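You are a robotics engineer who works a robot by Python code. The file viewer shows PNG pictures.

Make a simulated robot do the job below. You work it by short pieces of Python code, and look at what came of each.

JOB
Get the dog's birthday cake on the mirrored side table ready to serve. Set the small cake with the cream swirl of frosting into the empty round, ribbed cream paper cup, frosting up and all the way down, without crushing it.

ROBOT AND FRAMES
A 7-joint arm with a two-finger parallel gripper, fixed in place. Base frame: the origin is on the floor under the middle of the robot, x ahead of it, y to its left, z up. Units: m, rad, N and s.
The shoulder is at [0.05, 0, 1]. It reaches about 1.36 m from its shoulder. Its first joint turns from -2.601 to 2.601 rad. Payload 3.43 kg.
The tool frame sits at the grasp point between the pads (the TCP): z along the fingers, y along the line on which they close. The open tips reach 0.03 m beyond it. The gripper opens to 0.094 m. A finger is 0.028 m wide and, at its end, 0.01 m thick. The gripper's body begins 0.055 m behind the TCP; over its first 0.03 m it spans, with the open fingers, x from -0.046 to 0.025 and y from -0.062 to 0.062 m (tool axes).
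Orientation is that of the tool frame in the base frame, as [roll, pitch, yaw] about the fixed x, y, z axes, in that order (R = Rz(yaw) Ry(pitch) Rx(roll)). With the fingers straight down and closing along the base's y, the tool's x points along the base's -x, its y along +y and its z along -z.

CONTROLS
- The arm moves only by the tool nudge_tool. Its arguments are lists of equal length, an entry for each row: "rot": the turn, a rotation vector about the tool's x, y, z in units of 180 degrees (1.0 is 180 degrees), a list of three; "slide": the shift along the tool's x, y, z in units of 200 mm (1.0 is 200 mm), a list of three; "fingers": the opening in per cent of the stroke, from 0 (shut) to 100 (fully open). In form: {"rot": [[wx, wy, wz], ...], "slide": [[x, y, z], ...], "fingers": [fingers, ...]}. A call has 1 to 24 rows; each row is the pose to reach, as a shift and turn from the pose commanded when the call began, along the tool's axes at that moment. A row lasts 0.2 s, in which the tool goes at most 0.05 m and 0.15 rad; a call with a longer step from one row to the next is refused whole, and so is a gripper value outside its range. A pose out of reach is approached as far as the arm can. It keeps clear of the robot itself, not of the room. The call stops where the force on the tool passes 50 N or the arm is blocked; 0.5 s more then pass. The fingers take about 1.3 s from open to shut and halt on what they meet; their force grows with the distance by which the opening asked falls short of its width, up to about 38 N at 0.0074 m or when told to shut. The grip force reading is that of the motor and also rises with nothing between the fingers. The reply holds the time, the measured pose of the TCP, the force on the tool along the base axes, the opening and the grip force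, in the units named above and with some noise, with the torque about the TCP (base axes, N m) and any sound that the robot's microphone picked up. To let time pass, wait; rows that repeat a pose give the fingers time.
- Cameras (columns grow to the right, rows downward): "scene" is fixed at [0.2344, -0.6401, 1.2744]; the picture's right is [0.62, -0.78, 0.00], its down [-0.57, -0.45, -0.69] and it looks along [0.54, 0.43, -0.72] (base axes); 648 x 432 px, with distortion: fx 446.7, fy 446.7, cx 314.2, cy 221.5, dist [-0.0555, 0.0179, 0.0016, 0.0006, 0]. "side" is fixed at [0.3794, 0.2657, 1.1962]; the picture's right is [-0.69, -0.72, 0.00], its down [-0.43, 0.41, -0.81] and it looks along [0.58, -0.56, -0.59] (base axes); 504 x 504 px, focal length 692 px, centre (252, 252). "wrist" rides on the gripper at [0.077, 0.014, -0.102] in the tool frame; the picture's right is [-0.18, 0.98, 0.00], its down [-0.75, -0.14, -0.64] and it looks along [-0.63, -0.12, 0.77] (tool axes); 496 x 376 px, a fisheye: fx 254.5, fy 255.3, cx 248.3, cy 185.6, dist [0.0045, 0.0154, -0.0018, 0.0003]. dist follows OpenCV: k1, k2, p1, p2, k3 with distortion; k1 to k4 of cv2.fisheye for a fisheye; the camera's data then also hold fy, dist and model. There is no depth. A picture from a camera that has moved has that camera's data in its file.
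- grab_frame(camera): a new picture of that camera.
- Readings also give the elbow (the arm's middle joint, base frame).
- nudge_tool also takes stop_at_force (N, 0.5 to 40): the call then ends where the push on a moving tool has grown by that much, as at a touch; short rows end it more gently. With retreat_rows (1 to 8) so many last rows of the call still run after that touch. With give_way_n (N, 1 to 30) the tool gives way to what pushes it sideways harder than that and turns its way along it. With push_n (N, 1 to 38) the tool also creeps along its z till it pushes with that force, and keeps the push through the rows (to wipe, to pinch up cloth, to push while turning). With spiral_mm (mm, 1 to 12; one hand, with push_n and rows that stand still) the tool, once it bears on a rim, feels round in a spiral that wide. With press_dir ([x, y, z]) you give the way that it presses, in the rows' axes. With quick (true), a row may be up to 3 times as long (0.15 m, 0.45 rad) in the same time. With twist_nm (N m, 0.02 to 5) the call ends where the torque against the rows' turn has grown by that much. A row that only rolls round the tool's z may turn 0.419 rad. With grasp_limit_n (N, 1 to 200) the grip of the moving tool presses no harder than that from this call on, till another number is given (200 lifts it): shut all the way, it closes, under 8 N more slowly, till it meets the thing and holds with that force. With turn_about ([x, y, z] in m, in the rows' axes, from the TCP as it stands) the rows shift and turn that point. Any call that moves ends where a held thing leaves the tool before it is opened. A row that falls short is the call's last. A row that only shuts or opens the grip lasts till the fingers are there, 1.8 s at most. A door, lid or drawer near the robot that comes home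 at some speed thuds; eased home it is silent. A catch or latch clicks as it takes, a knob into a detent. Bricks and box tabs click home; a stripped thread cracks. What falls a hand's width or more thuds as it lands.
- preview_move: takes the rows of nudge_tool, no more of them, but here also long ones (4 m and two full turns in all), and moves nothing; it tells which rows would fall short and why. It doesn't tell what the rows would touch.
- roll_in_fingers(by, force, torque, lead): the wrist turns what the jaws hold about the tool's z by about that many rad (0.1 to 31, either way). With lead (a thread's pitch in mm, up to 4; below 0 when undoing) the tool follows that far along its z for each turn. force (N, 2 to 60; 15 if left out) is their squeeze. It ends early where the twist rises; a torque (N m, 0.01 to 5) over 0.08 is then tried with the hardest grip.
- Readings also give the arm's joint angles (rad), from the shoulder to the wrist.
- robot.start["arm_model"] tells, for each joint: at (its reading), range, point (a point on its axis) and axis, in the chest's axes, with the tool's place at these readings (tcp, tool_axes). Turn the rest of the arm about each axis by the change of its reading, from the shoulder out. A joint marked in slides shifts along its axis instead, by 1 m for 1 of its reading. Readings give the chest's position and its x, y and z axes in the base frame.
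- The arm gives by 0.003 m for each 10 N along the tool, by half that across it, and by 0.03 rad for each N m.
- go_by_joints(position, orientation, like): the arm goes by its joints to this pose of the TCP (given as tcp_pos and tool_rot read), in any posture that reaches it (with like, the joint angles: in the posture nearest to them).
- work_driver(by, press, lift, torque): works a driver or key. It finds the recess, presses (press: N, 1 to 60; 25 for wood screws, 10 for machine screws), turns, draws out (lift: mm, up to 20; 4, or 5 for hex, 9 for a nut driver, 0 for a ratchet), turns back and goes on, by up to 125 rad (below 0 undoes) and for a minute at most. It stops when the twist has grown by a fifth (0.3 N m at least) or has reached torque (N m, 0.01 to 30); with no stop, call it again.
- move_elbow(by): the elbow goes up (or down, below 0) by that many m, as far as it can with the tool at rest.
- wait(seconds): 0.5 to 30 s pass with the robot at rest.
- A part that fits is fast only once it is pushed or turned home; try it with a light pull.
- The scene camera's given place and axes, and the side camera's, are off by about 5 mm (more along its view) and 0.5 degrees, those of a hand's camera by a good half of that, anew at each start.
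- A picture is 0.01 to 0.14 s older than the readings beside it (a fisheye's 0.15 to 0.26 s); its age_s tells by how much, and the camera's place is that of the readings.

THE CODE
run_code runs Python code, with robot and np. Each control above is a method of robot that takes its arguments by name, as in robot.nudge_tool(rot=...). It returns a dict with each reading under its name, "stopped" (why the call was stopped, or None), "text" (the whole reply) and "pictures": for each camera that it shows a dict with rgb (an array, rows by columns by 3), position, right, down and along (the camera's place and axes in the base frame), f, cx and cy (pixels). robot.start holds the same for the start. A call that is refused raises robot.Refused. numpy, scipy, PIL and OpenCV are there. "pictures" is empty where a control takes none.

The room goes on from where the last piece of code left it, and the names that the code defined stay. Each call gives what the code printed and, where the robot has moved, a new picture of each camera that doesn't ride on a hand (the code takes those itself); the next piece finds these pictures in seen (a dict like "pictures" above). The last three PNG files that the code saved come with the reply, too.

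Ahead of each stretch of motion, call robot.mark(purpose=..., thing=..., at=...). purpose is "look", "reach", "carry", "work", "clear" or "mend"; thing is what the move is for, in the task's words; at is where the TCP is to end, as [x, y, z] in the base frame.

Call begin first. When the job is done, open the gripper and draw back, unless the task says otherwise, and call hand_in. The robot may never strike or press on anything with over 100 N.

Request:
begin()

```text
The code runs in /workdir/runs/start0.
time: 0.0
tcp_pos: [0.4806, -0.6011, 0.769]
tool_rot: [3.141, 0.001, 3.141]
wrist_force: [1.3, -0.4, -0.2]
torque: [-0.01, -0.04, 0.0]
width: 0.0939
finger_force: 0.1
joint angles: [0.949, 1.529, 0.12, 0.12, 0.0, -1.529, -0.949]
elbow: [0.4222, -0.5165, 0.9706]
chest position: [-0.0, 0.0006, 0.9994]
chest axes: [[1.0, 0.0, 0.0], [0.0, 1.0, 0.0], [0.0, 0.0, 1.0]]
at 0 s; pictures: scene, side
```

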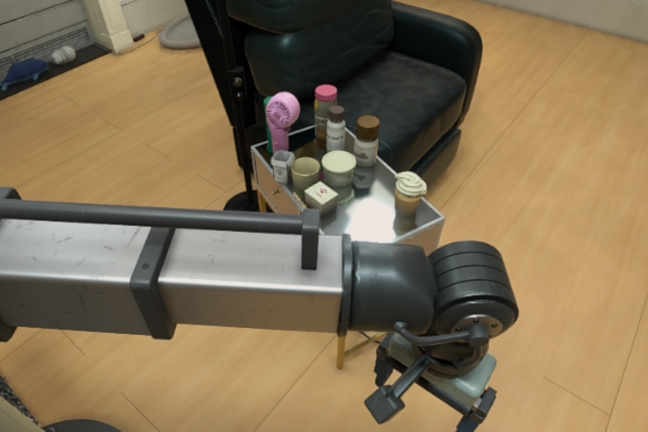

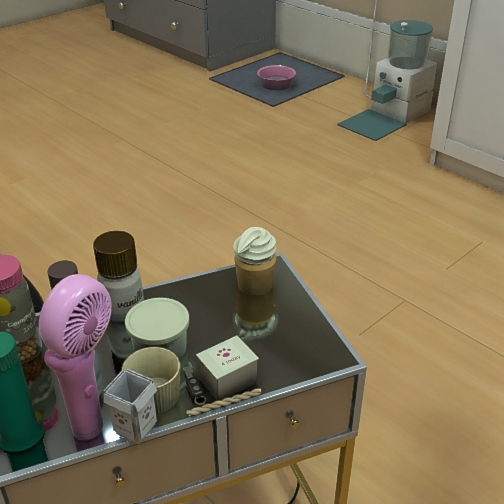

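```python
from PIL import Image
import cv2
print({k:(v if k not in('pictures','text') else None) for k,v in robot.start.items()})
P=robot.start['pictures']
for k,v in P.items(): print(k,{a:b for a,b in v.items() if a!='rgb'})
def crop(p,box,s,name):
    im=Image.fromarray(p['rgb'] if isinstance(p,dict) else p).crop(box); im=im.resize((int(im.width*s),int(im.height*s)),Image.BICUBIC); im.save(name)
crop(P['scene'],(240,70,460,260),5,'a.png')
crop(P['side'],(80,210,380,460),4,'b.png')
w=robot.grab_frame(camera='wrist')
print({a:b for a,b in w['pictures']['wrist'].items() if a!='rgb'})
crop(w['pictures']['wrist'],(0,0,496,376),2,'c.png')
```

```text
{'stopped': None, 'text': None, 'time': 0.0, 'tcp_pos': [0.4806, -0.6011, 0.769], 'tool_rot': [3.141, 0.001, 3.141], 'wrist_force': [1.3, -0.4, -0.2], 'torque': [-0.01, -0.04, 0.0], 'width': 0.0939, 'finger_force': 0.1, 'joint angles': [0.949, 1.529, 0.12, 0.12, 0.0, -1.529, -0.949], 'elbow': [0.4222, -0.5165, 0.9706], 'chest position': [-0.0, 0.0006, 0.9994], 'chest axes': [[1.0, 0.0, 0.0], [0.0, 1.0, 0.0], [0.0, 0.0, 1.0]], 'pictures': None, 'arm_model': {'at': [0.94911, 1.52838, 0.11973, 0.11973, 0.0, -1.52821, -0.94911], 'range': [[-2.56563, 2.56563], [0.66323, 2.40855], [0.0, 0.33161], [0.0, 0.33161], [-2.86234, 2.86234], [-2.00713, 2.00713], [-3.00197, 3.00197]], 'point': [[0.05, 0.0, -0.13], [0.05, 0.0, 0.0], [0.3408, -0.4058, -0.0212], [0.4221, -0.5193, -0.0271], [0.4221, -0.5193, -0.0271], [0.4802, -0.6005, -0.0314], [0.4802, -0.6005, -0.0964]], 'axis': [[0.0, 0.0, -1.0], [-0.8129, -0.5824, 0.0], [0.5819, -0.8121, -0.0424], [0.5819, -0.8121, -0.0424], [0.5819, -0.8121, -0.0424], [-0.8129, -0.5824, 0.0001], [0.0, -0.0001, -1.0]], 'slides': [False, False, True, True, False, False, False], 'tcp': [0.4802, -0.6005, -0.2314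], 'tool_axes': [[-1.0, 0.0, 0.0], [0.0, 1.0, -0.0001], [0.0, -0.0001, -1.0]]}}
scene {'position': array([ 0.2344, -0.6401,  1.2744]), 'right': array([ 0.6215, -0.7834,  0.    ]), 'down': array([-0.5659, -0.449 , -0.6915]), 'along': array([ 0.5417,  0.4298, -0.7224]), 'f': 446.7, 'cx': 314.2, 'cy': 221.5, 'fy': 446.7, 'dist': array([-0.0555,  0.0179,  0.0016,  0.0006,  0.    ]), 'model': 'radial', 'age_s': 0.072}
wrist {'position': array([ 0.4027, -0.5865,  0.8715]), 'right': array([1.848e-01, 9.828e-01, 5.000e-04]), 'down': array([ 0.7526, -0.1418,  0.643 ]), 'along': array([ 0.632 , -0.1185, -0.7658]), 'f': 254.5, 'cx': 248.3, 'cy': 185.6, 'fy': 255.3, 'dist': array([ 0.0045,  0.0154, -0.0018,  0.0003]), 'model': 'fisheye', 'age_s': 0.211}
side {'position': array([0.3794, 0.2657, 1.1962]), 'right': array([-0.6903, -0.7235,  0.    ]), 'down': array([-0.4278,  0.4081, -0.8065]), 'along': array([ 0.5835, -0.5567, -0.5912]), 'f': 692.4, 'cx': 252.0, 'cy': 252.0, 'age_s': 0.102}
{'position': array([ 0.4027, -0.5865,  0.8715]), 'right': array([1.848e-01, 9.828e-01, 5.000e-04]), 'down': array([ 0.7526, -0.1418,  0.643 ]), 'along': array([ 0.632 , -0.1185, -0.7658]), 'f': 254.5, 'cx': 248.3, 'cy': 185.6, 'fy': 255.3, 'dist': array([ 0.0045,  0.0154, -0.0018,  0.0003]), 'model': 'fisheye', 'age_s': 0.211}
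at 0 s; pictures: a.png, b.png, c.png
```

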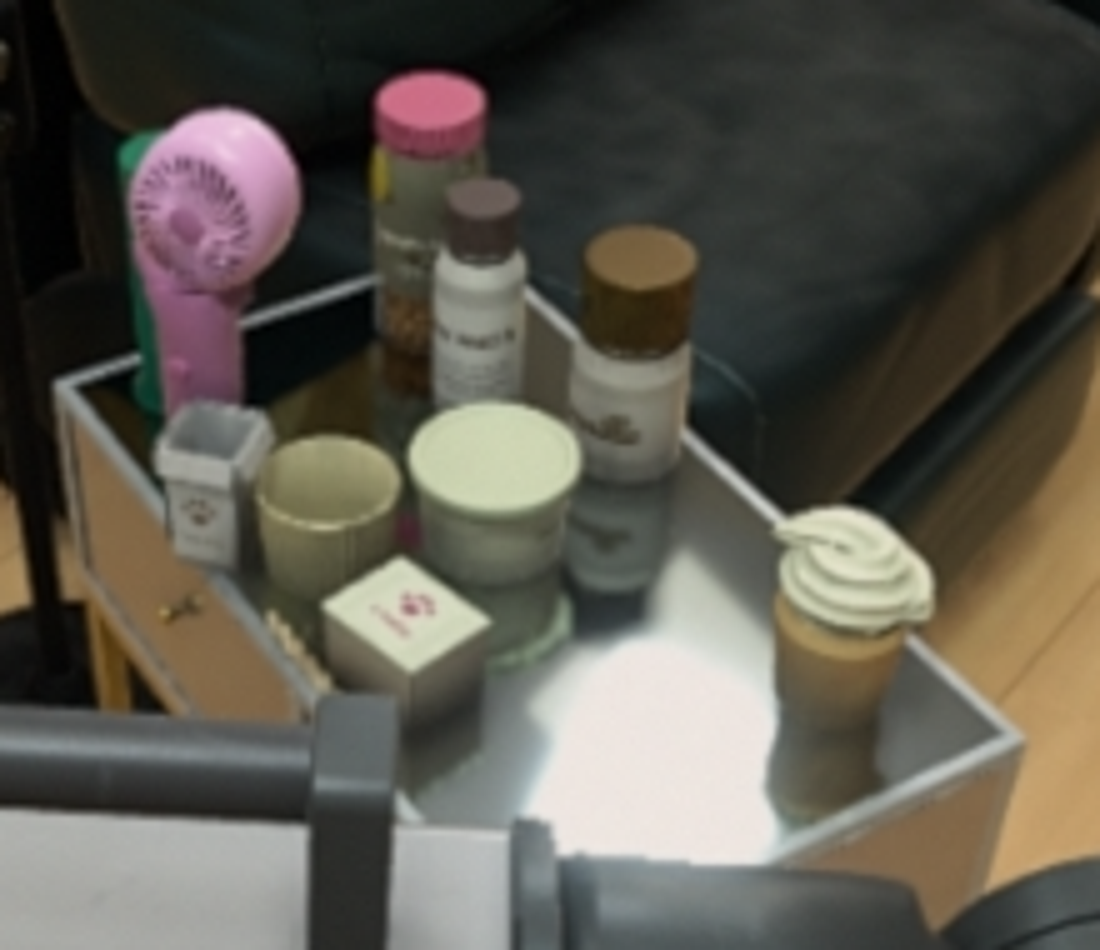

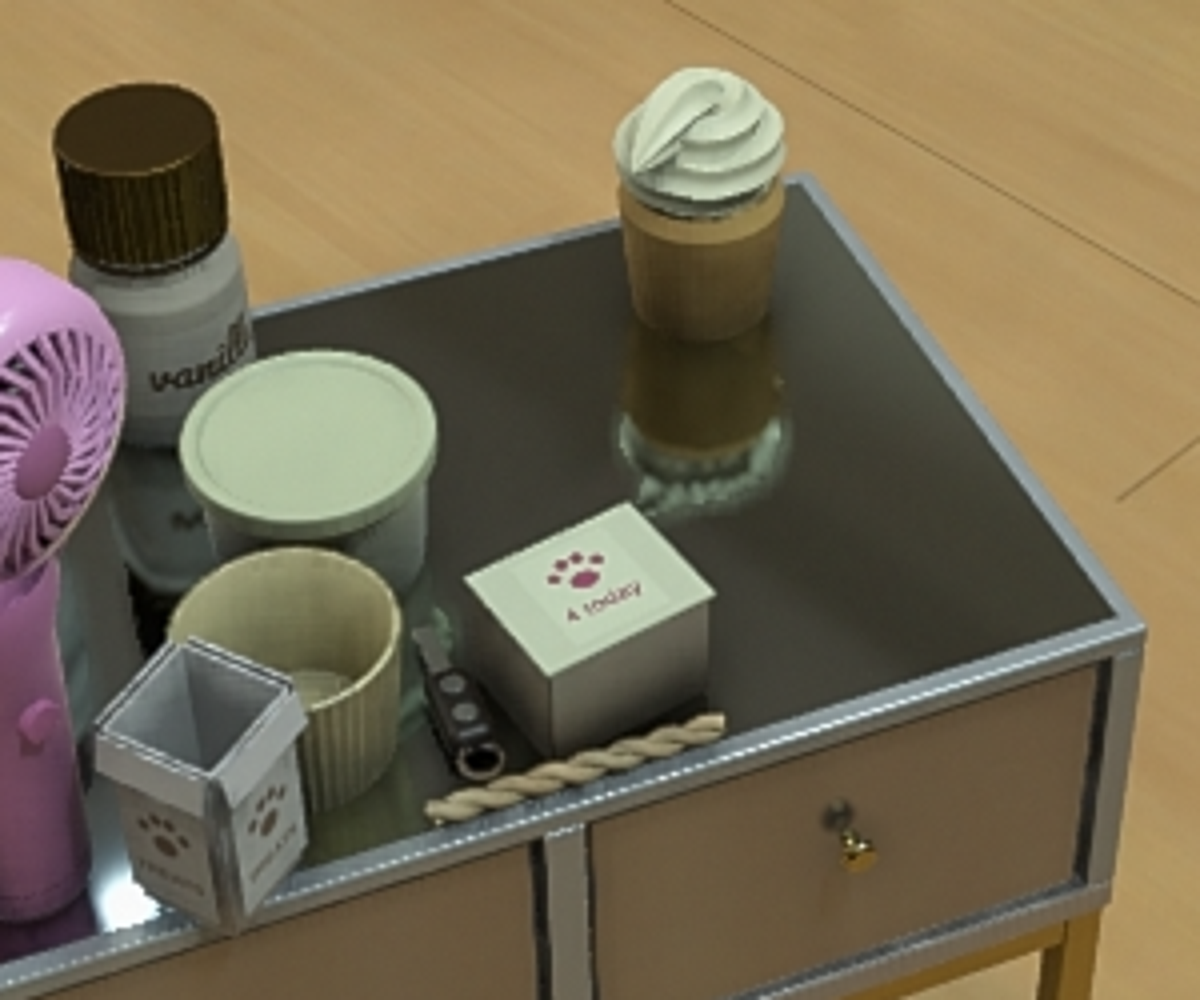

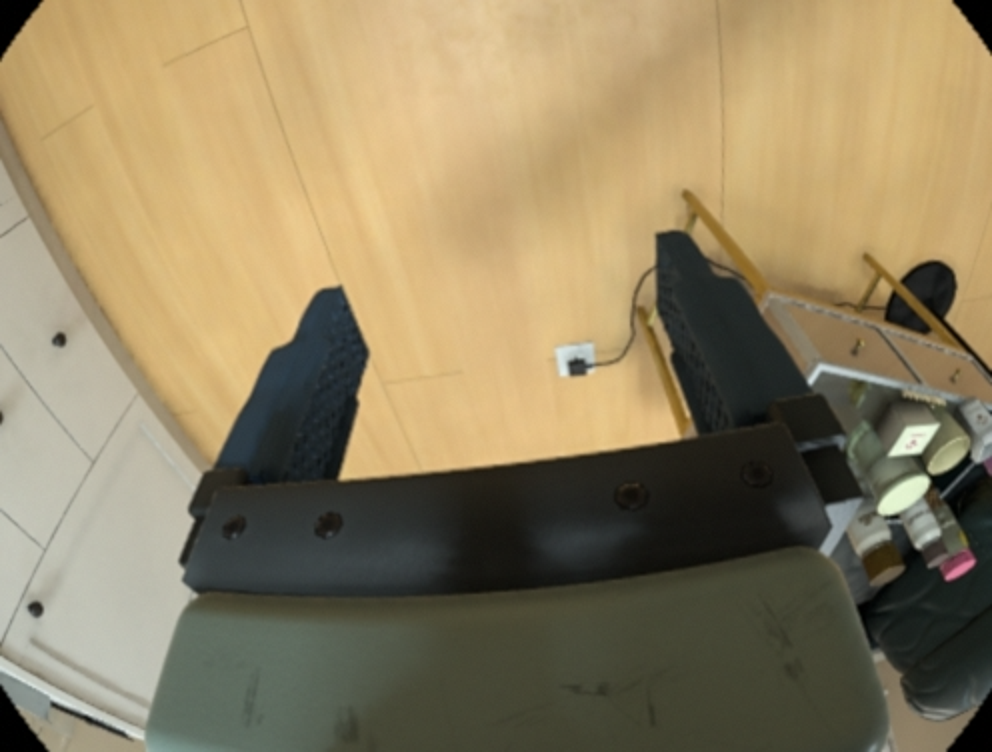

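```python
def avg(cam,n=8):
    L=[robot.grab_frame(camera=cam)['pictures'][cam] for _ in range(n)]
    p=dict(L[-1]); p['rgb']=np.mean([l['rgb'].astype(float) for l in L],0).round().astype(np.uint8)
    for k in('position','right','down','along'): p[k]=np.mean([l[k] for l in L],0)
    return p
def Rc(p): return np.array([p['right'],p['down'],p['along']])
def K(p): return np.array([[p['f'],0,p['cx']],[0,p.get('fy',p['f']),p['cy']],[0,0,1.]])
def proj(p,X):
    X=np.atleast_2d(X).astype(float); c=(X-p['position'])@Rc(p).T
    if p.get('model')=='fisheye':
        return cv2.fisheye.projectPoints(c.reshape(-1,1,3),np.zeros(3),np.zeros(3),K(p),np.array(p['dist'],float))[0].reshape(-1,2)
    return cv2.projectPoints(c,np.zeros(3),np.zeros(3),K(p),np.array(p.get('dist',np.zeros(5)),float))[0].reshape(-1,2)
def ray(p,uv):
    u=np.array(uv,float).reshape(1,1,2)
    if p.get('model')=='fisheye': n=cv2.fisheye.undistortPoints(u,K(p),np.array(p['dist'],float))
    else: n=cv2.undistortPoints(u,K(p),np.array(p.get('dist',np.zeros(5)),float))
    d=np.append(n.ravel(),1)@Rc(p); return d/np.linalg.norm(d)
def tri(*obs):
    A=np.zeros((3,3));b=np.zeros(3)
    for p,uv in obs:
        d=ray(p,uv);M=np.eye(3)-np.outer(d,d);A+=M;b+=M@p['position']
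    X=np.linalg.solve(A,b)
    return X,[np.round(proj(p,X)[0]-uv,1) for p,uv in obs]
def onz(p,uv,z):
    d=ray(p,uv);return p['position']+d*(z-p['position'][2])/d[2]
SC=avg('scene');SI=avg('side');W0=avg('wrist')
def grid(p,box,s,name,step=10,pts=None):
    from PIL import ImageDraw
    im=Image.fromarray(p['rgb']).crop(box); im=im.resize((int(im.width*s),int(im.height*s)),Image.BICUBIC)
    d=ImageDraw.Draw(im)
    for x in range(-(-box[0]//step)*step,box[2],step):
        X=(x-box[0]+.5)*s; d.line([X,0,X,8],fill='red'); d.text((X+2,8),str(x),fill='red')
    for y in range(-(-box[1]//step)*step,box[3],step):
        Y=(y-box[1]+.5)*s; d.line([0,Y,8,Y],fill='red'); d.text((10,Y-5),str(y),fill='red')
    if pts is not None:
        for u,v in pts:
            X=(u-box[0]+.5)*s;Y=(v-box[1]+.5)*s; d.ellipse([X-1.2,Y-1.2,X+1.2,Y+1.2],fill='red')
    if name: im.save(name)
    return im
a=lambda x,y:(240+x/5-.5,70+y/5-.5)
b=lambda x,y:(80+x/4-.5,210+y/4-.5)
for n,u,v in [('corner',a(1022,738),b(800,175)),('box1',a(400,556),b(465,577)),('box2',a(491,622),b(628,503)),('box3',a(412,672),b(716,595)),('box4',a(322,605),b(550,676)),('tub',a(495,455),b(309,436)),('cup',a(329,481),b(284,628)),('vanilla',a(641,258),b(136,128)),('cake',a(855,565),b(700,135))]:
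    print(n,tri((SC,u),(SI,v)))
grid(SC,(380,160,440,235),14,'a.png');grid(SI,(220,215,295,345),8,'b.png');grid(SI,(95,330,210,450),9,'c.png')
```

```text
corner (array([ 1.02586643, -0.41719733,  0.50161959]), [array([ 0.6, -1.1]), array([0.8, 1.7])])
box1 (array([ 0.89973014, -0.13137077,  0.54995927]), [array([ 0.8, -1.3]), array([1.3, 2.5])])
box2 (array([ 0.88964149, -0.19454951,  0.54905853]), [array([ 0.8, -1.3]), array([1.3, 2.4])])
box3 (array([ 0.83839051, -0.18615218,  0.54892068]), [array([ 0.7, -1.2]), array([1.2, 2.2])])
box4 (array([ 0.84864902, -0.12335921,  0.54879779]), [array([ 0.8, -1.2]), array([1.3, 2.4])])
tub (array([ 0.98007528, -0.12947692,  0.56166315]), [array([ 0.6, -1. ]), array([1., 2.])])
cup (array([ 0.91745424, -0.07154635,  0.55574072]), [array([ 0.7, -1.2]), array([1.3, 2.5])])
vanilla (array([ 1.08605667, -0.14119524,  0.63028236]), [array([ 0.5, -1.1]), array([0.9, 2. ])])
cake (array([ 0.99385323, -0.32701048,  0.58455294]), [array([ 0.4, -0.8]), array([0.6, 1.2])])
at 0 s; pictures: a.png, b.png, c.png
```

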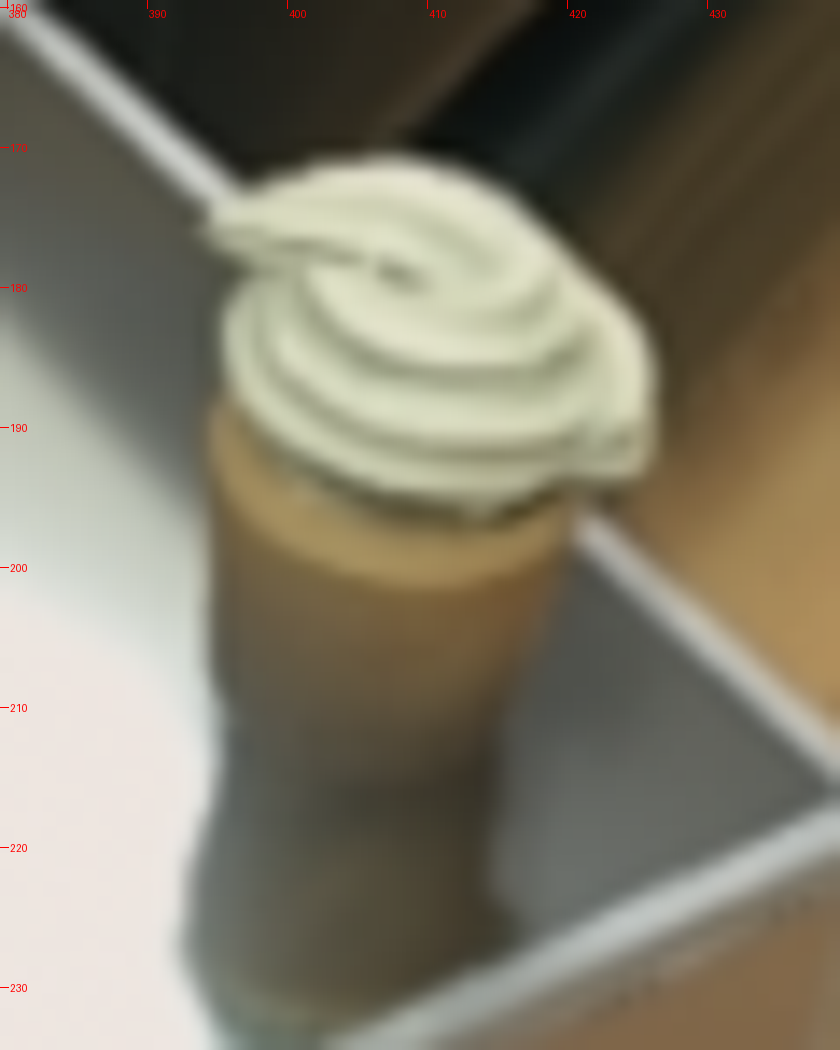

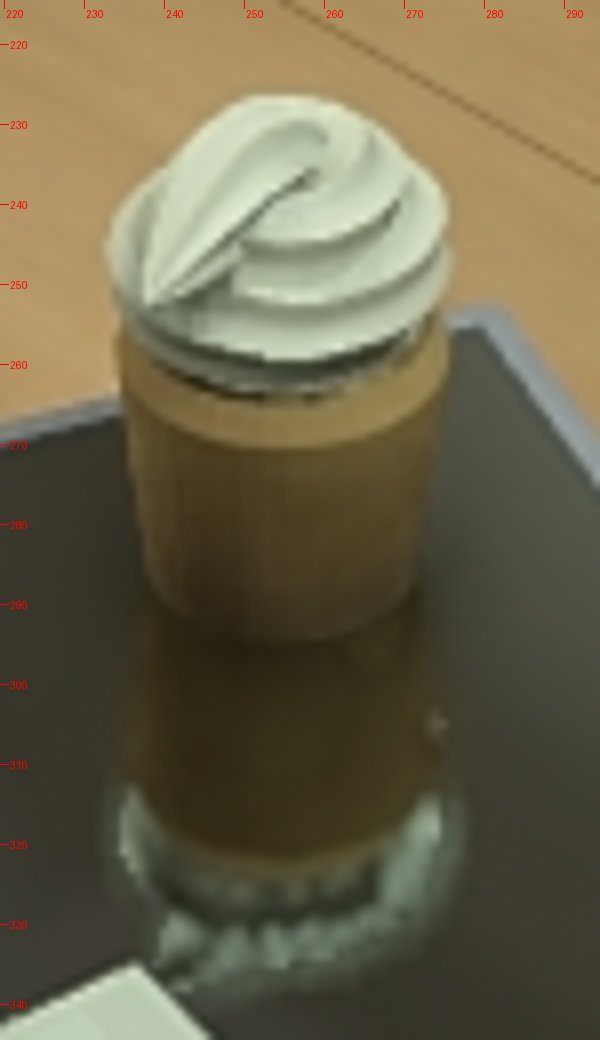

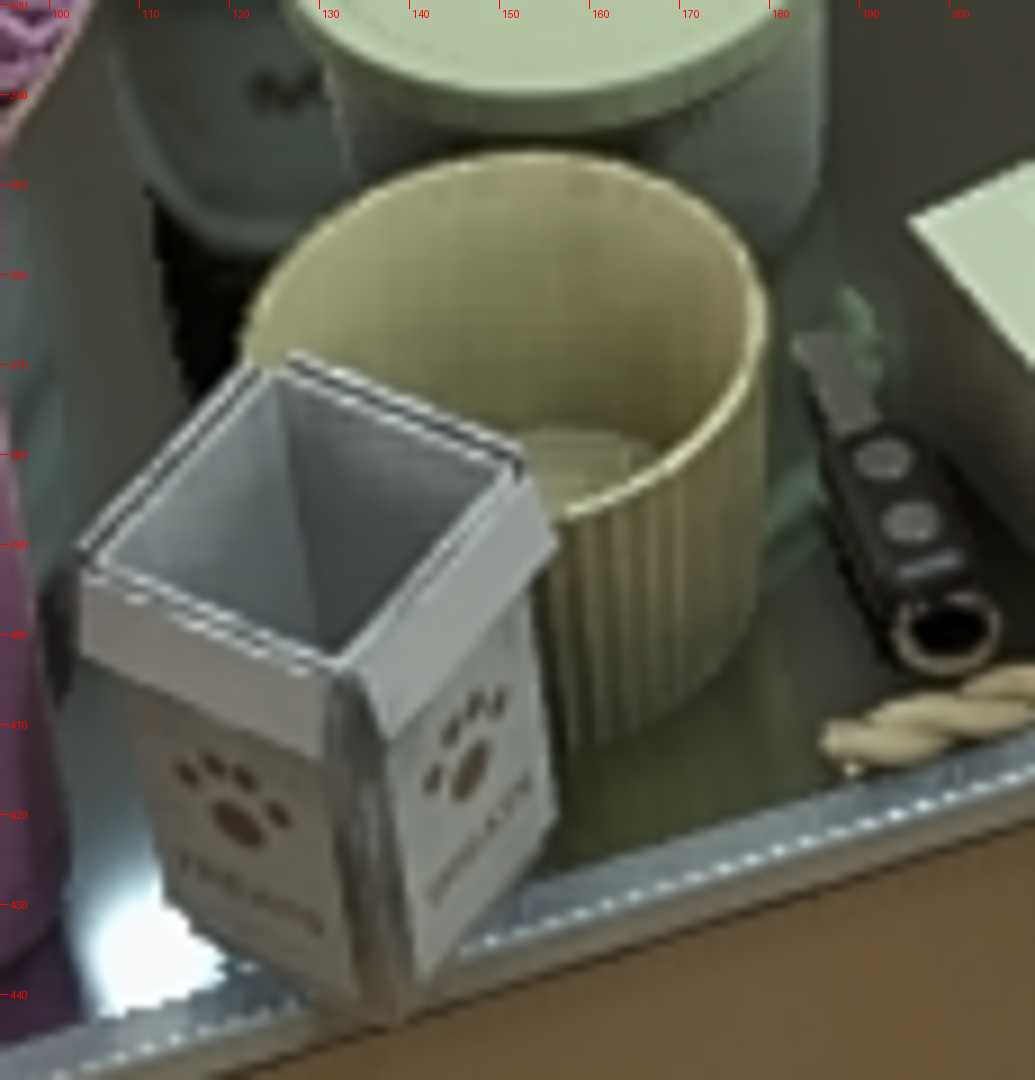

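```python
from scipy.optimize import least_squares
from scipy.spatial.transform import Rotation as Rot
def circ(c,r,n=720):
    t=np.linspace(0,2*np.pi,n,endpoint=False);return np.c_[c[0]+r*np.cos(t),c[1]+r*np.sin(t),np.full(n,c[2])]
def cres(p,uvs,c,r):
    out=[]
    for uv in uvs:
        X=onz(p,uv,c[2]); out.append((np.hypot(*(X-c)[:2])-r)*1000)
    return out
ga=lambda x,y:(380+x/14-.5,160+y/14-.5)
gb=lambda x,y:(220+x/8-.5,215+y/8-.5)
gc=lambda x,y:(95+x/9-.5,330+y/9-.5)
print('tip',tri((SC,ga(203,228)),(SI,gb(147,306))))
cupSI=[gc(*q) for q in[(245,345),(290,270),(370,197),(450,163),(540,150),(640,166),(720,216),(762,310),(740,395),(675,465),(570,513)]]
for z in(.55,.556,.56):
    f=least_squares(lambda x:cres(SI,cupSI,np.array([x[0],x[1],z]),x[2]),[.92,-.07,.037]);print(z,f.x,np.round(f.fun,1))
top=[gb(*q) for q in[(117,360),(135,402),(190,436),(280,450),(360,436),(425,398),(447,345)]]
bot=[gb(*q) for q in[(148,575),(175,612),(230,636),(290,641),(350,630),(400,600),(416,565)]]
for z0 in (.497,.5,.503):
    f=least_squares(lambda x:cres(SI,top,np.array([x[0],x[1],x[2]]),x[3])+cres(SI,bot,np.array([x[0],x[1],z0]),x[4]),[.99,-.33,.55,.03,.026]);print(z0,f.x,np.round(f.fun,1))
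grid(SC,(260,135,365,225),10,'a.png');grid(SI,(0,220,200,480),4,'b.png');grid(W0,(380,160,496,310),7,'c.png')
```

```text
tip (array([ 0.98618616, -0.28642823,  0.59003435]), [array([ 0.6, -1.2]), array([1. , 1.9])])
0.55 [ 0.92660701 -0.07668011  0.0365845 ] [ 0.9 -1.2 -0.5  0.1  0.6  0.5 -0.1 -0.5 -0.3  0.1  0.3]
0.556 [ 0.92152616 -0.07350109  0.03624481] [ 0.9 -1.2 -0.5  0.1  0.6  0.5 -0.1 -0.5 -0.3  0.1  0.3]
0.56 [ 0.91813893 -0.07138175  0.03601835] [ 0.9 -1.2 -0.5  0.1  0.6  0.5 -0.1 -0.5 -0.3  0.1  0.3]
0.497 [ 1.00425898 -0.33591907  0.54860691  0.03243286  0.02751892] [-0.4  0.5  0.5 -0.  -0.6 -0.3  0.2 -0.4  0.1 -0.  -0.2  0.   0.4  0. ]
0.5 [ 1.00157795 -0.33333775  0.55138548  0.03229371  0.02740085] [-0.4  0.5  0.5 -0.  -0.6 -0.3  0.2 -0.4  0.1 -0.  -0.2  0.   0.4  0. ]
0.503 [ 0.99889692 -0.33075644  0.55416405  0.03215455  0.02728278] [-0.4  0.5  0.5 -0.  -0.6 -0.3  0.2 -0.4  0.1 -0.  -0.2  0.   0.4  0. ]
at 0 s; pictures: a.png, b.png, c.png
```

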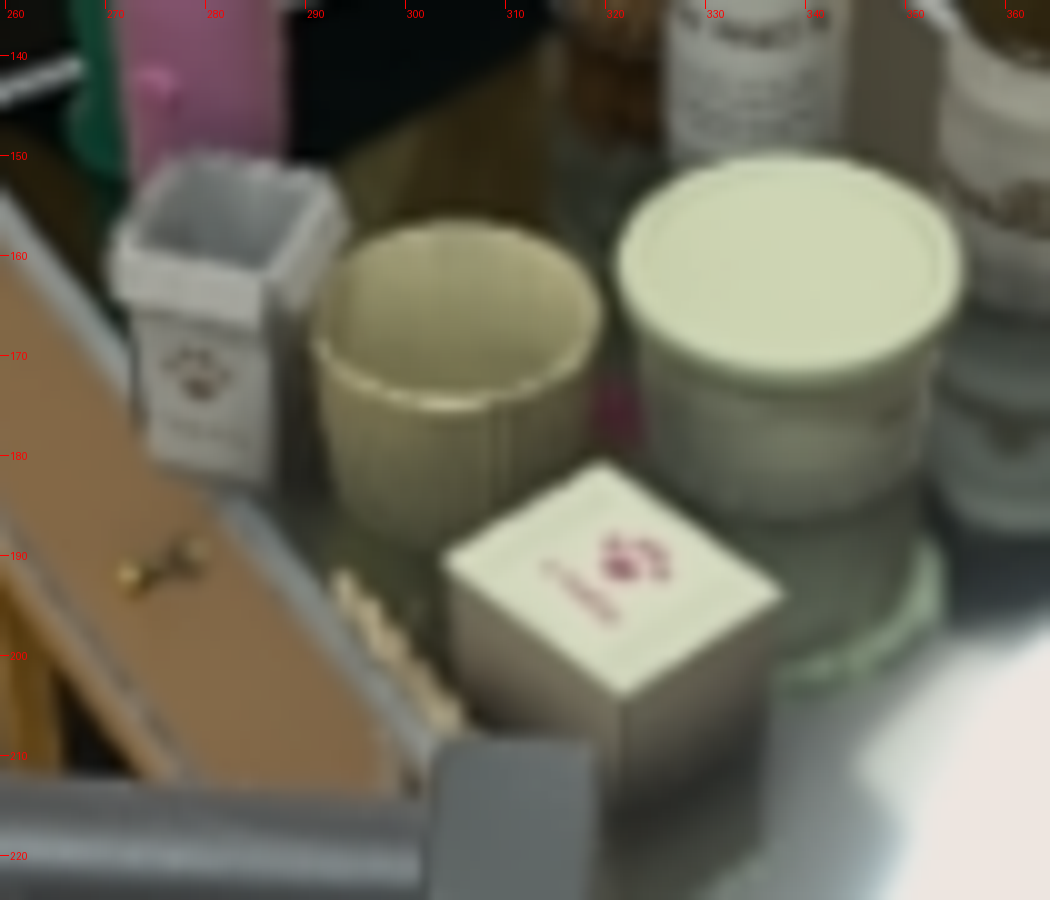

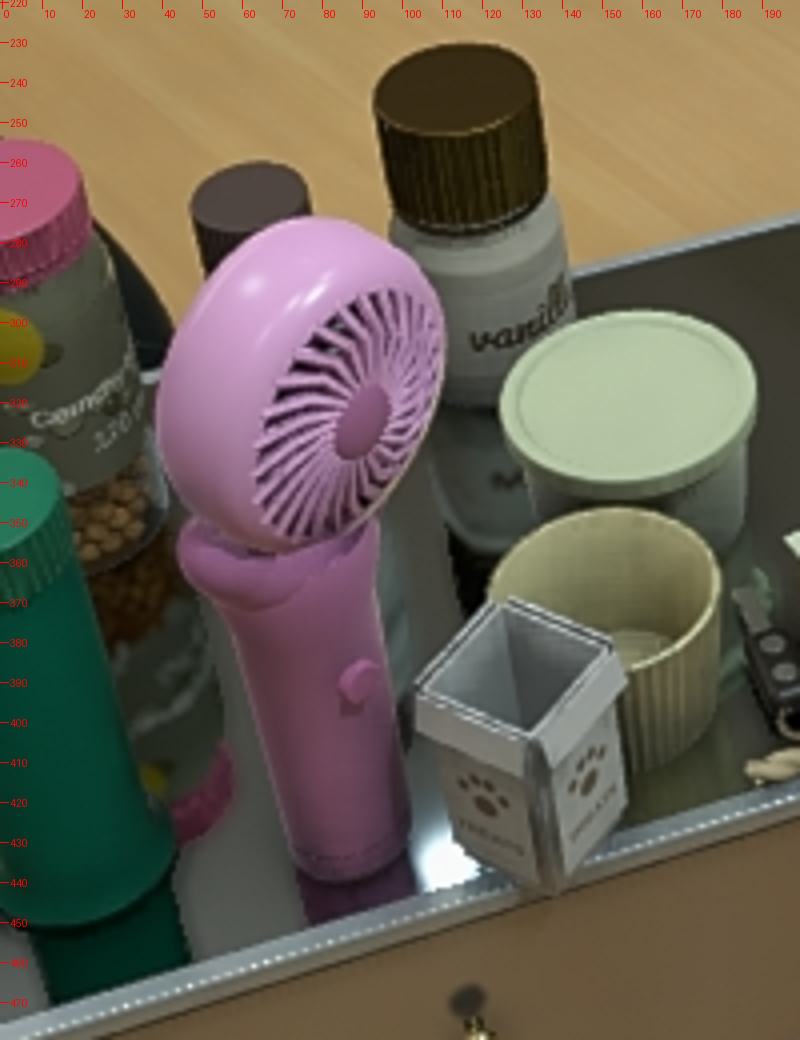

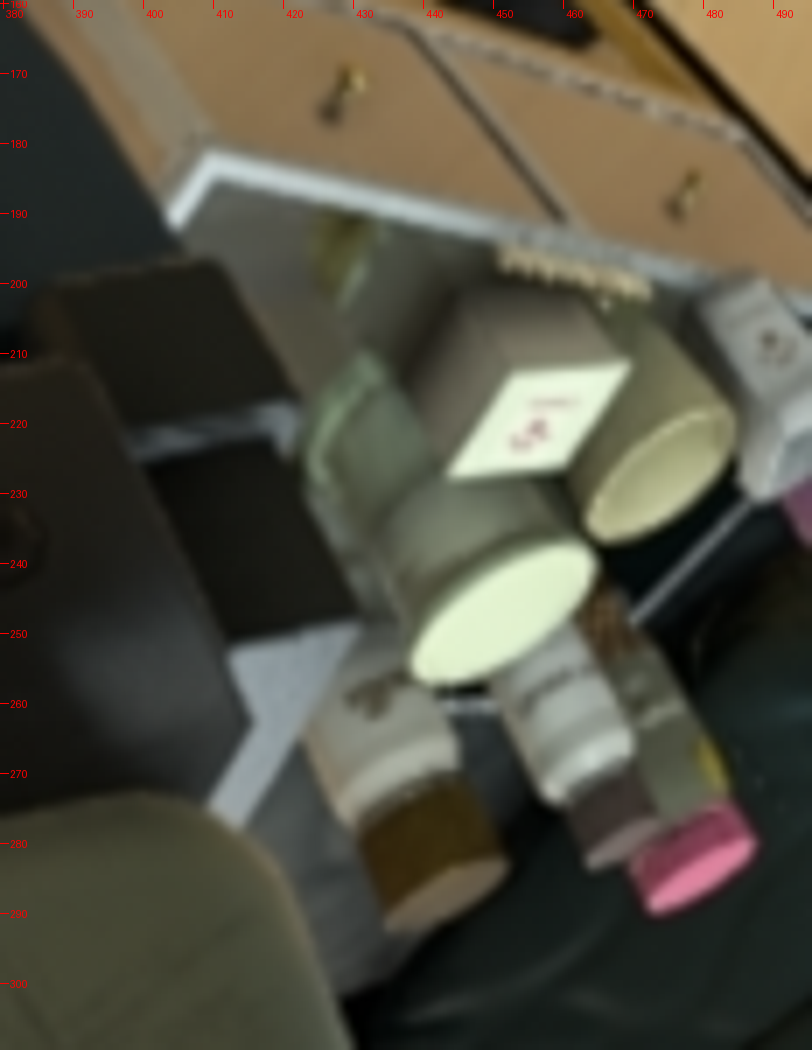

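```python
ha=lambda x,y:(260+x/10-.5,135+y/10-.5)
hb=lambda x,y:(x/4-.5,220+y/4-.5)
hc=lambda x,y:(380+x/7-.5,160+y/7-.5)
for n,o in [('treat1',((SC,ha(122,235)),(SI,gc(335,672)))),('treat2',((SC,ha(268,265)),(SI,gc(520,455)))),('treat3',((SC,ha(328,175)),(SI,gc(275,358)))),('treat4',((SC,ha(195,155)),(SI,gc(82,565)))),
 ('fanhub',((SC,a(184,223)),(SI,hb(362,420)))),('fanhead',((SC,a(217,198)),(SI,hb(300,385)))),('bottle',((SC,a(484,198)),(SI,hb(249,196)))),('jar',((SC,a(431,100)),(SI,hb(5,192)))),
 ('box4',((SC,a(322,605)),(SI,b(550,676)),(W0,hc(632,360)))),('box2',((SC,a(491,622)),(SI,b(628,503)),(W0,hc(447,477)))),('tub',((SC,a(495,455)),(SI,b(309,436)),(W0,hc(504,613)))),('vanilla',((SC,a(641,258)),(SI,b(136,128)),(W0,hc(448,893))))]:
    print(n,tri(*o))
cupSC=[ha(*q) for q in[(318,345),(360,385),(440,404),(520,390),(575,355),(597,305),(575,258),(520,230),(460,221),(400,230),(350,257)]]
cupW=[hc(*q) for q in[(588,520),(605,483),(640,447),(680,420),(715,409),(732,428),(718,465),(680,505),(640,532),(605,540)]]
f=least_squares(lambda x:cres(SI,cupSI,x[:3],x[3])+cres(SC,cupSC,x[:3]+[x[4],-0*x[4],0],x[3]),[.92,-.07,.556,.037,0]);print(f.x,np.round(f.fun,1))
cb=[gc(*q) for q in[(570,752),(640,735),(700,695),(745,640),(755,600)]]
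ci=[gc(*q) for q in[(520,433),(570,427),(620,432),(665,448)]]
for z in(.495,.5,.505,.51):
    print(z,np.round(cres(SI,cb,np.array([.9215,-.0735,z]),0),1),np.round(cres(SI,ci,np.array([.9215,-.0735,z]),0),1))
for uv in[b(800,180),b(1135,620),b(600,810),b(260,318)]: print(onz(SI,uv,.5))
grid(SC,(340,220,540,432),5,'a.png',20)
```

```text
treat1 (array([ 0.86397529, -0.00670464,  0.58085592]), [array([ 0.5, -0.9]), array([1.1, 2.1])])
treat2 (array([ 0.87550411, -0.04526416,  0.58336829]), [array([ 0.6, -1. ]), array([1.1, 2.1])])
treat3 (array([ 0.91324365, -0.0324965 ,  0.58248774]), [array([ 0.5, -1. ]), array([1.1, 2.1])])
treat4 (array([0.90449955, 0.0049307 , 0.57675476]), [array([ 0.6, -1.1]), array([1.2, 2.4])])
fanhub (array([0.90484994, 0.00593467, 0.68404691]), [array([ 0.7, -1.4]), array([1.5, 3. ])])
fanhead (array([0.93190751, 0.00926458, 0.68241714]), [array([ 0.5, -1.1]), array([1.1, 2.3])])
bottle (array([ 1.07201849, -0.05124413,  0.63774772]), [array([ 0.5, -1.2]), array([1.1, 2.3])])
jar (array([1.108937  , 0.01308877, 0.65446466]), [array([ 0.3, -0.7]), array([0.7, 1.5])])
box4 (array([ 0.84425915, -0.12132004,  0.55425671]), [array([-1.1, -2.3]), array([2.3, 2.1]), array([-1.7,  0.2])])
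box2 (array([ 0.88546298, -0.19212687,  0.55421709]), [array([-1. , -2.4]), array([2., 2.]), array([-1.6,  0. ])])
tub (array([ 0.97556314, -0.12757401,  0.5660556 ]), [array([-1. , -1.8]), array([1.6, 1.8]), array([-1.3,  0.2])])
vanilla (array([ 1.08172436, -0.13947497,  0.63369398]), [array([-0.9, -1.8]), array([1.4, 1.8]), array([-1.1,  0.2])])
[ 0.92074877 -0.07301936  0.55691898  0.03618898 -0.00934795] [ 0.9 -1.2 -0.5  0.1  0.6  0.5 -0.1 -0.5 -0.3  0.1  0.3  0.5  1.   0.4
 -0.8 -1.  -0.   1.   0.5  0.3 -0.3 -1.5]
0.495 [24.9 26.4 27.6 29.9 31. ] [39.3 39.7 39.3 38.1]
0.5 [29.3 30.4 30.6 31.4 31.3] [34.4 34.9 34.8 34.1]
0.505 [33.7 34.5 33.9 33.4 32.3] [29.6 30.2 30.4 30.4]
0.51 [38.  38.6 37.4 35.8 33.8] [24.7 25.5 26.3 27. ]
[ 1.02922683 -0.41860557  0.5       ]
[ 0.76794702 -0.31906843  0.5       ]
[ 0.83341409 -0.12725956  0.5       ]
[ 1.11238722 -0.19810289  0.5       ]
at 0 s; pictures: a.png
```

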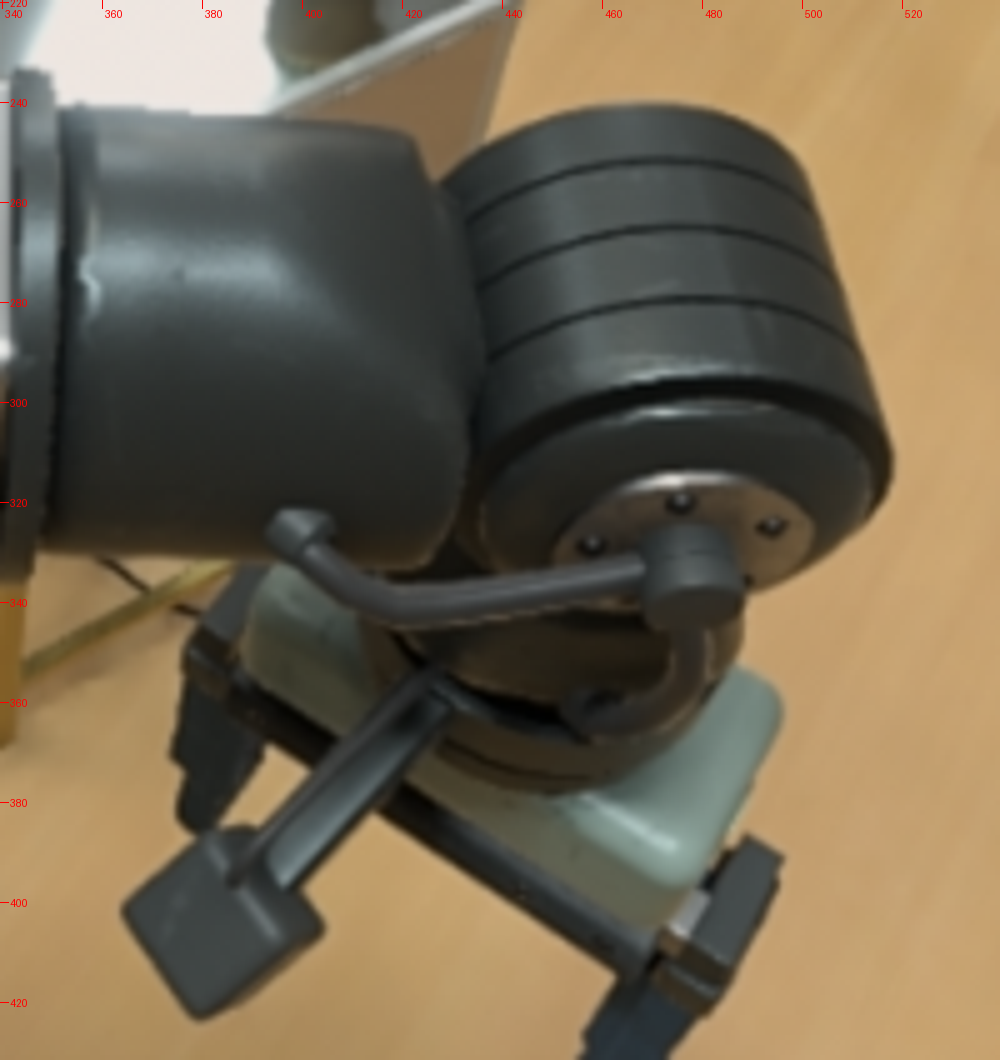

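```python
topSC=[ga(*q) for q in[(209,430),(222,485),(265,533),(340,572),(430,590),(510,575),(565,530)]]
f=least_squares(lambda x:cres(SC,topSC,np.array([x[0],x[1],.5514]),x[2]),[.99,-.33,.032]);print(f.x,np.round(f.fun,1))
f=least_squares(lambda x:cres(SC,topSC,np.array([x[0],x[1],.5514]),.0323),[.99,-.33]);print(f.x,np.round(f.fun,1));cSC=f.x
def lat(p,uv,c):
    d=ray(p,uv);o=p['position'];t=(np.array(c[:2])-o[:2])@d[:2]/(d[:2]@d[:2]);X=o+t*d;v=X[:2]-c[:2]
    return np.round([np.hypot(*v),np.degrees(np.arctan2(v[1],v[0]))%360,X[2]],4)
np.set_printoptions(suppress=True,precision=4)
for q in[(222,340),(209,430),(655,380),(652,450),(635,478),(203,228),(222,730),(503,740)]: print(q,lat(SC,ga(*q),cSC))
for q in[(106,250),(116,355),(453,262),(447,210),(447,345)]: print(q,lat(SI,gb(*q),np.array([1.0016,-.3333])))
# finger outline in tool frame from the wrist camera
R0=Rot.from_euler('xyz',robot.start['tool_rot']).as_matrix();p0=np.array(robot.start['tcp_pos'])
def tooly(uv,y):
    d=R0.T@ray(W0,uv);o=R0.T@(W0['position']-p0);return o+d*(y-o[1])/d[1]
grid(W0,(90,130,200,250),8,'a.png');grid(W0,(310,105,420,225),8,'b.png')
for uv in[(170.5,143),(184,176),(178,200),(169,239),(143,240)]: print(uv,tooly(uv,-.047))
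for uv in[(328,117),(328,153),(336,175),(349,216),(367,211)]: print(uv,tooly(uv,.047))
```

```text
[ 0.99234015 -0.32551217  0.03194964] [ 0.4 -0.1 -0.4 -0.4  0.7  0.5 -0.6]
[ 0.99277841 -0.32540011] [ 0.2 -0.2 -0.4 -0.3  0.7  0.4 -0.8]
(222, 340) [  0.0329 114.831    0.5711]
(209, 430) [  0.0324 114.8014   0.5505]
(655, 380) [  0.0388 289.8271   0.5802]
(652, 450) [  0.041  289.6728   0.5651]
(635, 478) [  0.0394 289.788    0.5582]
(203, 228) [  0.0391 115.2668   0.5949]
(222, 730) [  0.021  114.0055   0.4799]
(503, 740) [  0.0277 290.6009   0.4912]
(106, 250) [ 0.0334 48.3079  0.5758]
(116, 355) [ 0.0319 48.2062  0.5506]
(453, 262) [  0.0332 223.885    0.5732]
(447, 210) [  0.0318 223.9777   0.5853]
(447, 345) [  0.0325 223.9351   0.5532]
(170.5, 143) [ 0.0109 -0.047   0.0303]
(184, 176) [-0.0153 -0.047   0.0302]
(178, 200) [-0.0168 -0.047   0.0082]
(169, 239) [-0.0186 -0.047  -0.0207]
(143, 240) [ 0.0023 -0.047  -0.0378]
(328, 117) [0.0153 0.047  0.0216]
(328, 153) [-0.0092  0.047   0.0228]
(336, 175) [-0.0118  0.047   0.0045]
(349, 216) [-0.0166  0.047  -0.0221]
(367, 211) [ 0.0057  0.047  -0.0402]
at 0 s; pictures: a.png, b.png
```

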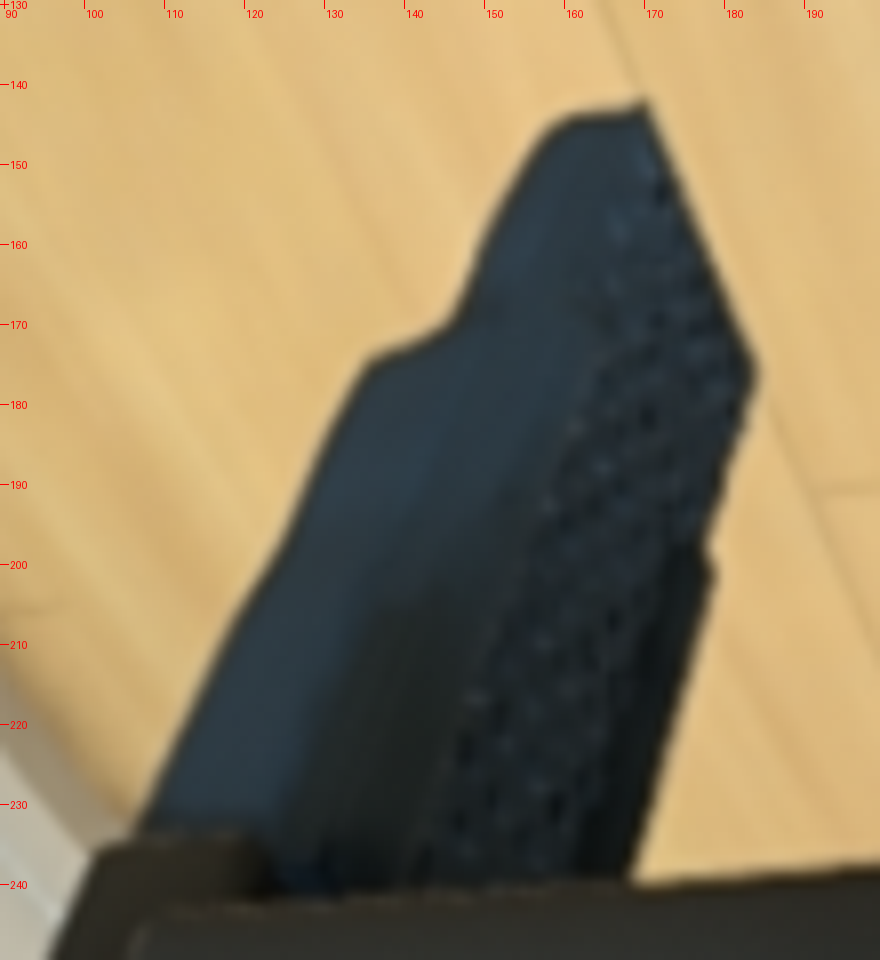

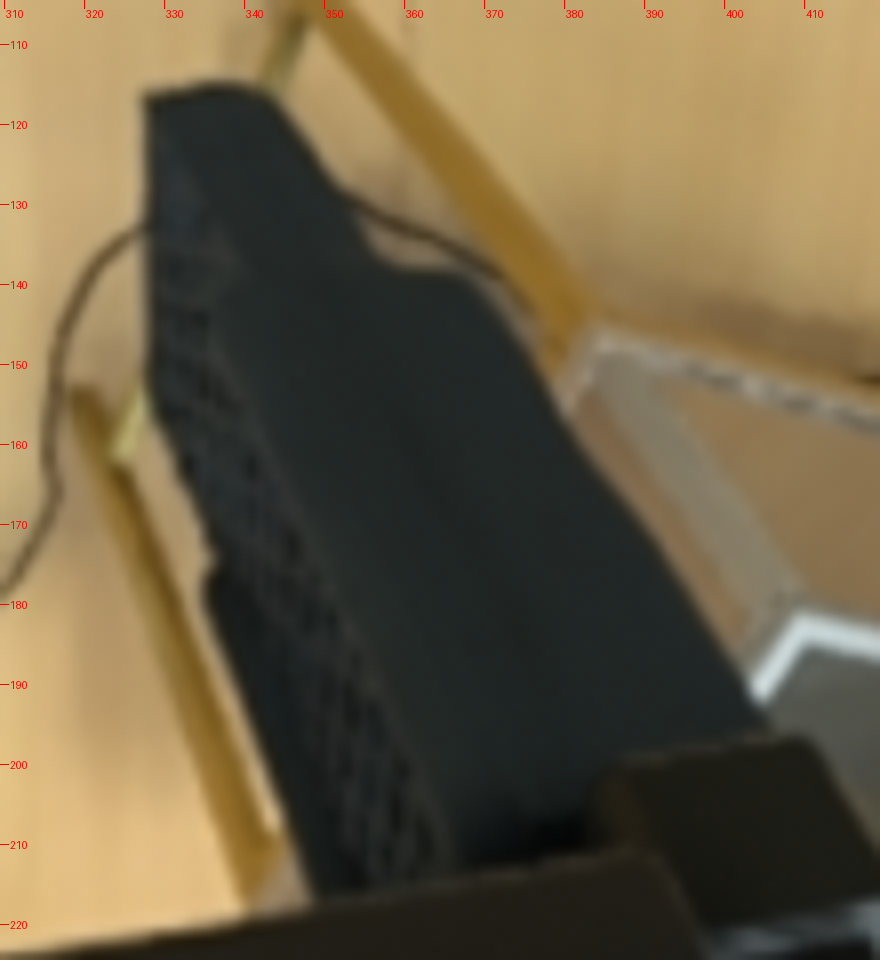

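```python
def Rtool(phi,th,up=True):
    phi,th=np.radians([phi,th]);h=np.array([np.cos(phi),np.sin(phi),0]);Z=np.array([0,0,1.])
    z=-(np.sin(th)*h+np.cos(th)*Z);x=-np.cos(th)*h+np.sin(th)*Z
    if not up:x=-x
    return np.c_[x,np.cross(z,x),z]
# fan head: rounded disc fitted to the two outlines
fSI=[hb(*q) for q in[(157,410),(170,340),(205,278),(260,230),(320,217),(380,236),(425,283),(445,350),(435,420),(400,485),(350,528),(280,553),(215,528),(175,475)]]
fSC=[a(*q) for q in[(132,205),(145,155),(180,118),(222,108),(268,126),(295,165),(301,205),(285,245),(250,280),(205,290),(160,265)]]
def fansd(X,x):
    n=np.array([np.cos(x[3])*np.cos(x[7]),np.sin(x[3])*np.cos(x[7]),np.sin(x[7])]);d=X-x[:3];h=d@n;r=np.linalg.norm(d-np.outer(h,n),axis=1)
    q=np.c_[r-(x[4]-x[6]),np.abs(h)-(x[5]-x[6])];return np.linalg.norm(np.maximum(q,0),axis=1)+np.minimum(q.max(1),0)-x[6]
# shift each camera so that both put the cup at the same place
CUP=np.array([.9175,-.0715,.556])
oSI=CUP-np.array([.9215,-.0735,.556])
f=least_squares(lambda x:cres(SC,cupSC,np.array([x[0],x[1],.556]),x[2]),[.92,-.07,.036]);print(f.x);oSC=CUP-np.array([*f.x[:2],.556])
ts=np.linspace(.6,1.3,1400)
def res(x):
    return [1000*fansd(p['position']+o+np.outer(ts,ray(p,uv)),x).min() for p,o,L in((SI,oSI,fSI),(SC,oSC,fSC)) for uv in L]+[x[7]*5]
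f=least_squares(res,[.93,.01,.68,3.3,.045,.022,.015,0]);FAN=f.x;print(FAN,np.round(f.fun,1))
def boxpts(lo,hi,s=.005):
    g=[np.linspace(l,h,max(2,int((h-l)/s)+1)) for l,h in zip(lo,hi)];return np.stack(np.meshgrid(*g),-1).reshape(-1,3)
def hand(w):
    F=np.r_[boxpts([-.014,w/2,.008],[.014,w/2+.01,.03],.003),boxpts([-.014,w/2,-.055],[.014,w/2+.018,.008],.003)]
    return dict(fing=np.r_[F,F*[1,-1,1]],body=np.r_[boxpts([-.046,-.064,-.085],[.025,.064,-.055]),boxpts([-.05,-.066,-.13],[.035,.066,-.085]),boxpts([-.055,-.055,-.25],[.055,.055,-.13],.01)],cam=boxpts([.06,-.006,-.13],[.104,.034,-.09]))
def cyl(X,c,r,zt):
    q=np.c_[np.hypot(X[:,0]-c[0],X[:,1]-c[1])-r,X[:,2]-zt];return np.linalg.norm(np.maximum(q,0),axis=1)+np.minimum(q.max(1),0)
def bx(X,c,ang,hx,hy,zt):
    d=X[:,:2]-c;cs,sn=np.cos(ang),np.sin(ang);q=np.c_[abs(d@[cs,sn])-hx,abs(d@[-sn,cs])-hy,X[:,2]-zt];return np.linalg.norm(np.maximum(q,0),axis=1)+np.minimum(q.max(1),0)
OB=dict(fan=lambda X:fansd(X,FAN),treat=lambda X:bx(X,np.array([.889,-.0197]),.31,.023,.023,.583),tub=lambda X:cyl(X,(.980,-.1295),.045,.562),van=lambda X:cyl(X,(1.086,-.141),.037,.631),bot=lambda X:cyl(X,(1.072,-.051),.027,.638),gift=lambda X:bx(X,np.array([.869,-.159]),-.16,.026,.032,.549))
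def clear(p,R,w):
    out={}
    for k,H in hand(w).items():
        X=H@R.T+p;d={n:f(X).min() for n,f in OB.items()};n=sorted(d,key=d.get)[:2];out[k]=[(m,round(d[m]*1000)) for m in n]
    return out
for th in(25,30,35,40,45):
  for phi in(275,290,305,320):
    R=Rtool(phi,th);p=np.array([CUP[0],CUP[1],.557])-R@[-.014,0,.03]+.004*np.array([np.cos(np.radians(phi)),np.sin(np.radians(phi)),0])
    print(th,phi,clear(p,R,.078))
```

```text
[ 0.9123 -0.0723  0.0362]
[ 0.932   0.0084  0.6819  3.3302  0.0443  0.0051 -0.0031  0.3061] [ 0.2 -0.3 -0.4  0.8  2.2  1.2  0.6  0.7  0.1 -0.3 -0.4  2.1  1.2 -0.2
  0.5 -2.4 -2.7 -0.9  0.9  1.1  0.3 -2.6 -2.2  0.2  0.9  1.5]
25 275 {'fing': [('treat', 5), ('tub', 11)], 'body': [('fan', 42), ('tub', 59)], 'cam': [('fan', 0), ('bot', 112)]}
25 290 {'fing': [('treat', 16), ('tub', 22)], 'body': [('fan', 33), ('van', 44)], 'cam': [('fan', 3), ('bot', 116)]}
25 305 {'fing': [('treat', 19), ('gift', 26)], 'body': [('fan', 22), ('van', 41)], 'cam': [('fan', 5), ('treat', 115)]}
25 320 {'fing': [('treat', 10), ('gift', 20)], 'body': [('fan', 10), ('bot', 27)], 'cam': [('fan', 10), ('treat', 115)]}
30 275 {'fing': [('treat', 6), ('tub', 10)], 'body': [('fan', 52), ('tub', 53)], 'cam': [('fan', 11), ('bot', 112)]}
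30 290 {'fing': [('treat', 17), ('tub', 21)], 'body': [('van', 39), ('fan', 44)], 'cam': [('fan', 7), ('bot', 113)]}
30 305 {'fing': [('treat', 20), ('gift', 26)], 'body': [('van', 32), ('fan', 33)], 'cam': [('fan', 10), ('bot', 116)]}
30 320 {'fing': [('treat', 11), ('gift', 20)], 'body': [('fan', 20), ('bot', 24)], 'cam': [('fan', 10), ('treat', 117)]}
35 275 {'fing': [('treat', 8), ('tub', 9)], 'body': [('tub', 46), ('gift', 59)], 'cam': [('fan', 24), ('bot', 113)]}
35 290 {'fing': [('treat', 18), ('tub', 19)], 'body': [('van', 35), ('tub', 46)], 'cam': [('fan', 17), ('bot', 111)]}
35 305 {'fing': [('treat', 21), ('gift', 26)], 'body': [('van', 22), ('fan', 42)], 'cam': [('fan', 15), ('bot', 111)]}
35 320 {'fing': [('treat', 11), ('gift', 20)], 'body': [('bot', 22), ('van', 30)], 'cam': [('fan', 14), ('bot', 113)]}
40 275 {'fing': [('tub', 8), ('treat', 9)], 'body': [('tub', 40), ('gift', 53)], 'cam': [('fan', 36), ('bot', 115)]}
40 290 {'fing': [('tub', 17), ('treat', 20)], 'body': [('van', 32), ('tub', 40)], 'cam': [('fan', 30), ('bot', 109)]}
40 305 {'fing': [('treat', 22), ('gift', 26)], 'body': [('van', 12), ('tub', 40)], 'cam': [('fan', 24), ('bot', 105)]}
40 320 {'fing': [('treat', 12), ('gift', 20)], 'body': [('van', 18), ('bot', 22)], 'cam': [('fan', 20), ('bot', 105)]}
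45 275 {'fing': [('tub', 7), ('treat', 11)], 'body': [('tub', 32), ('gift', 45)], 'cam': [('fan', 49), ('bot', 117)]}
45 290 {'fing': [('tub', 15), ('treat', 21)], 'body': [('van', 32), ('tub', 32)], 'cam': [('fan', 43), ('bot', 107)]}
45 305 {'fing': [('treat', 23), ('tub', 23)], 'body': [('van', 4), ('tub', 32)], 'cam': [('fan', 35), ('bot', 100)]}
45 320 {'fing': [('treat', 13), ('gift', 20)], 'body': [('van', 6), ('bot', 22)], 'cam': [('fan', 28), ('bot', 97)]}
at 0 s; pictures: none, as the robot has not moved
```

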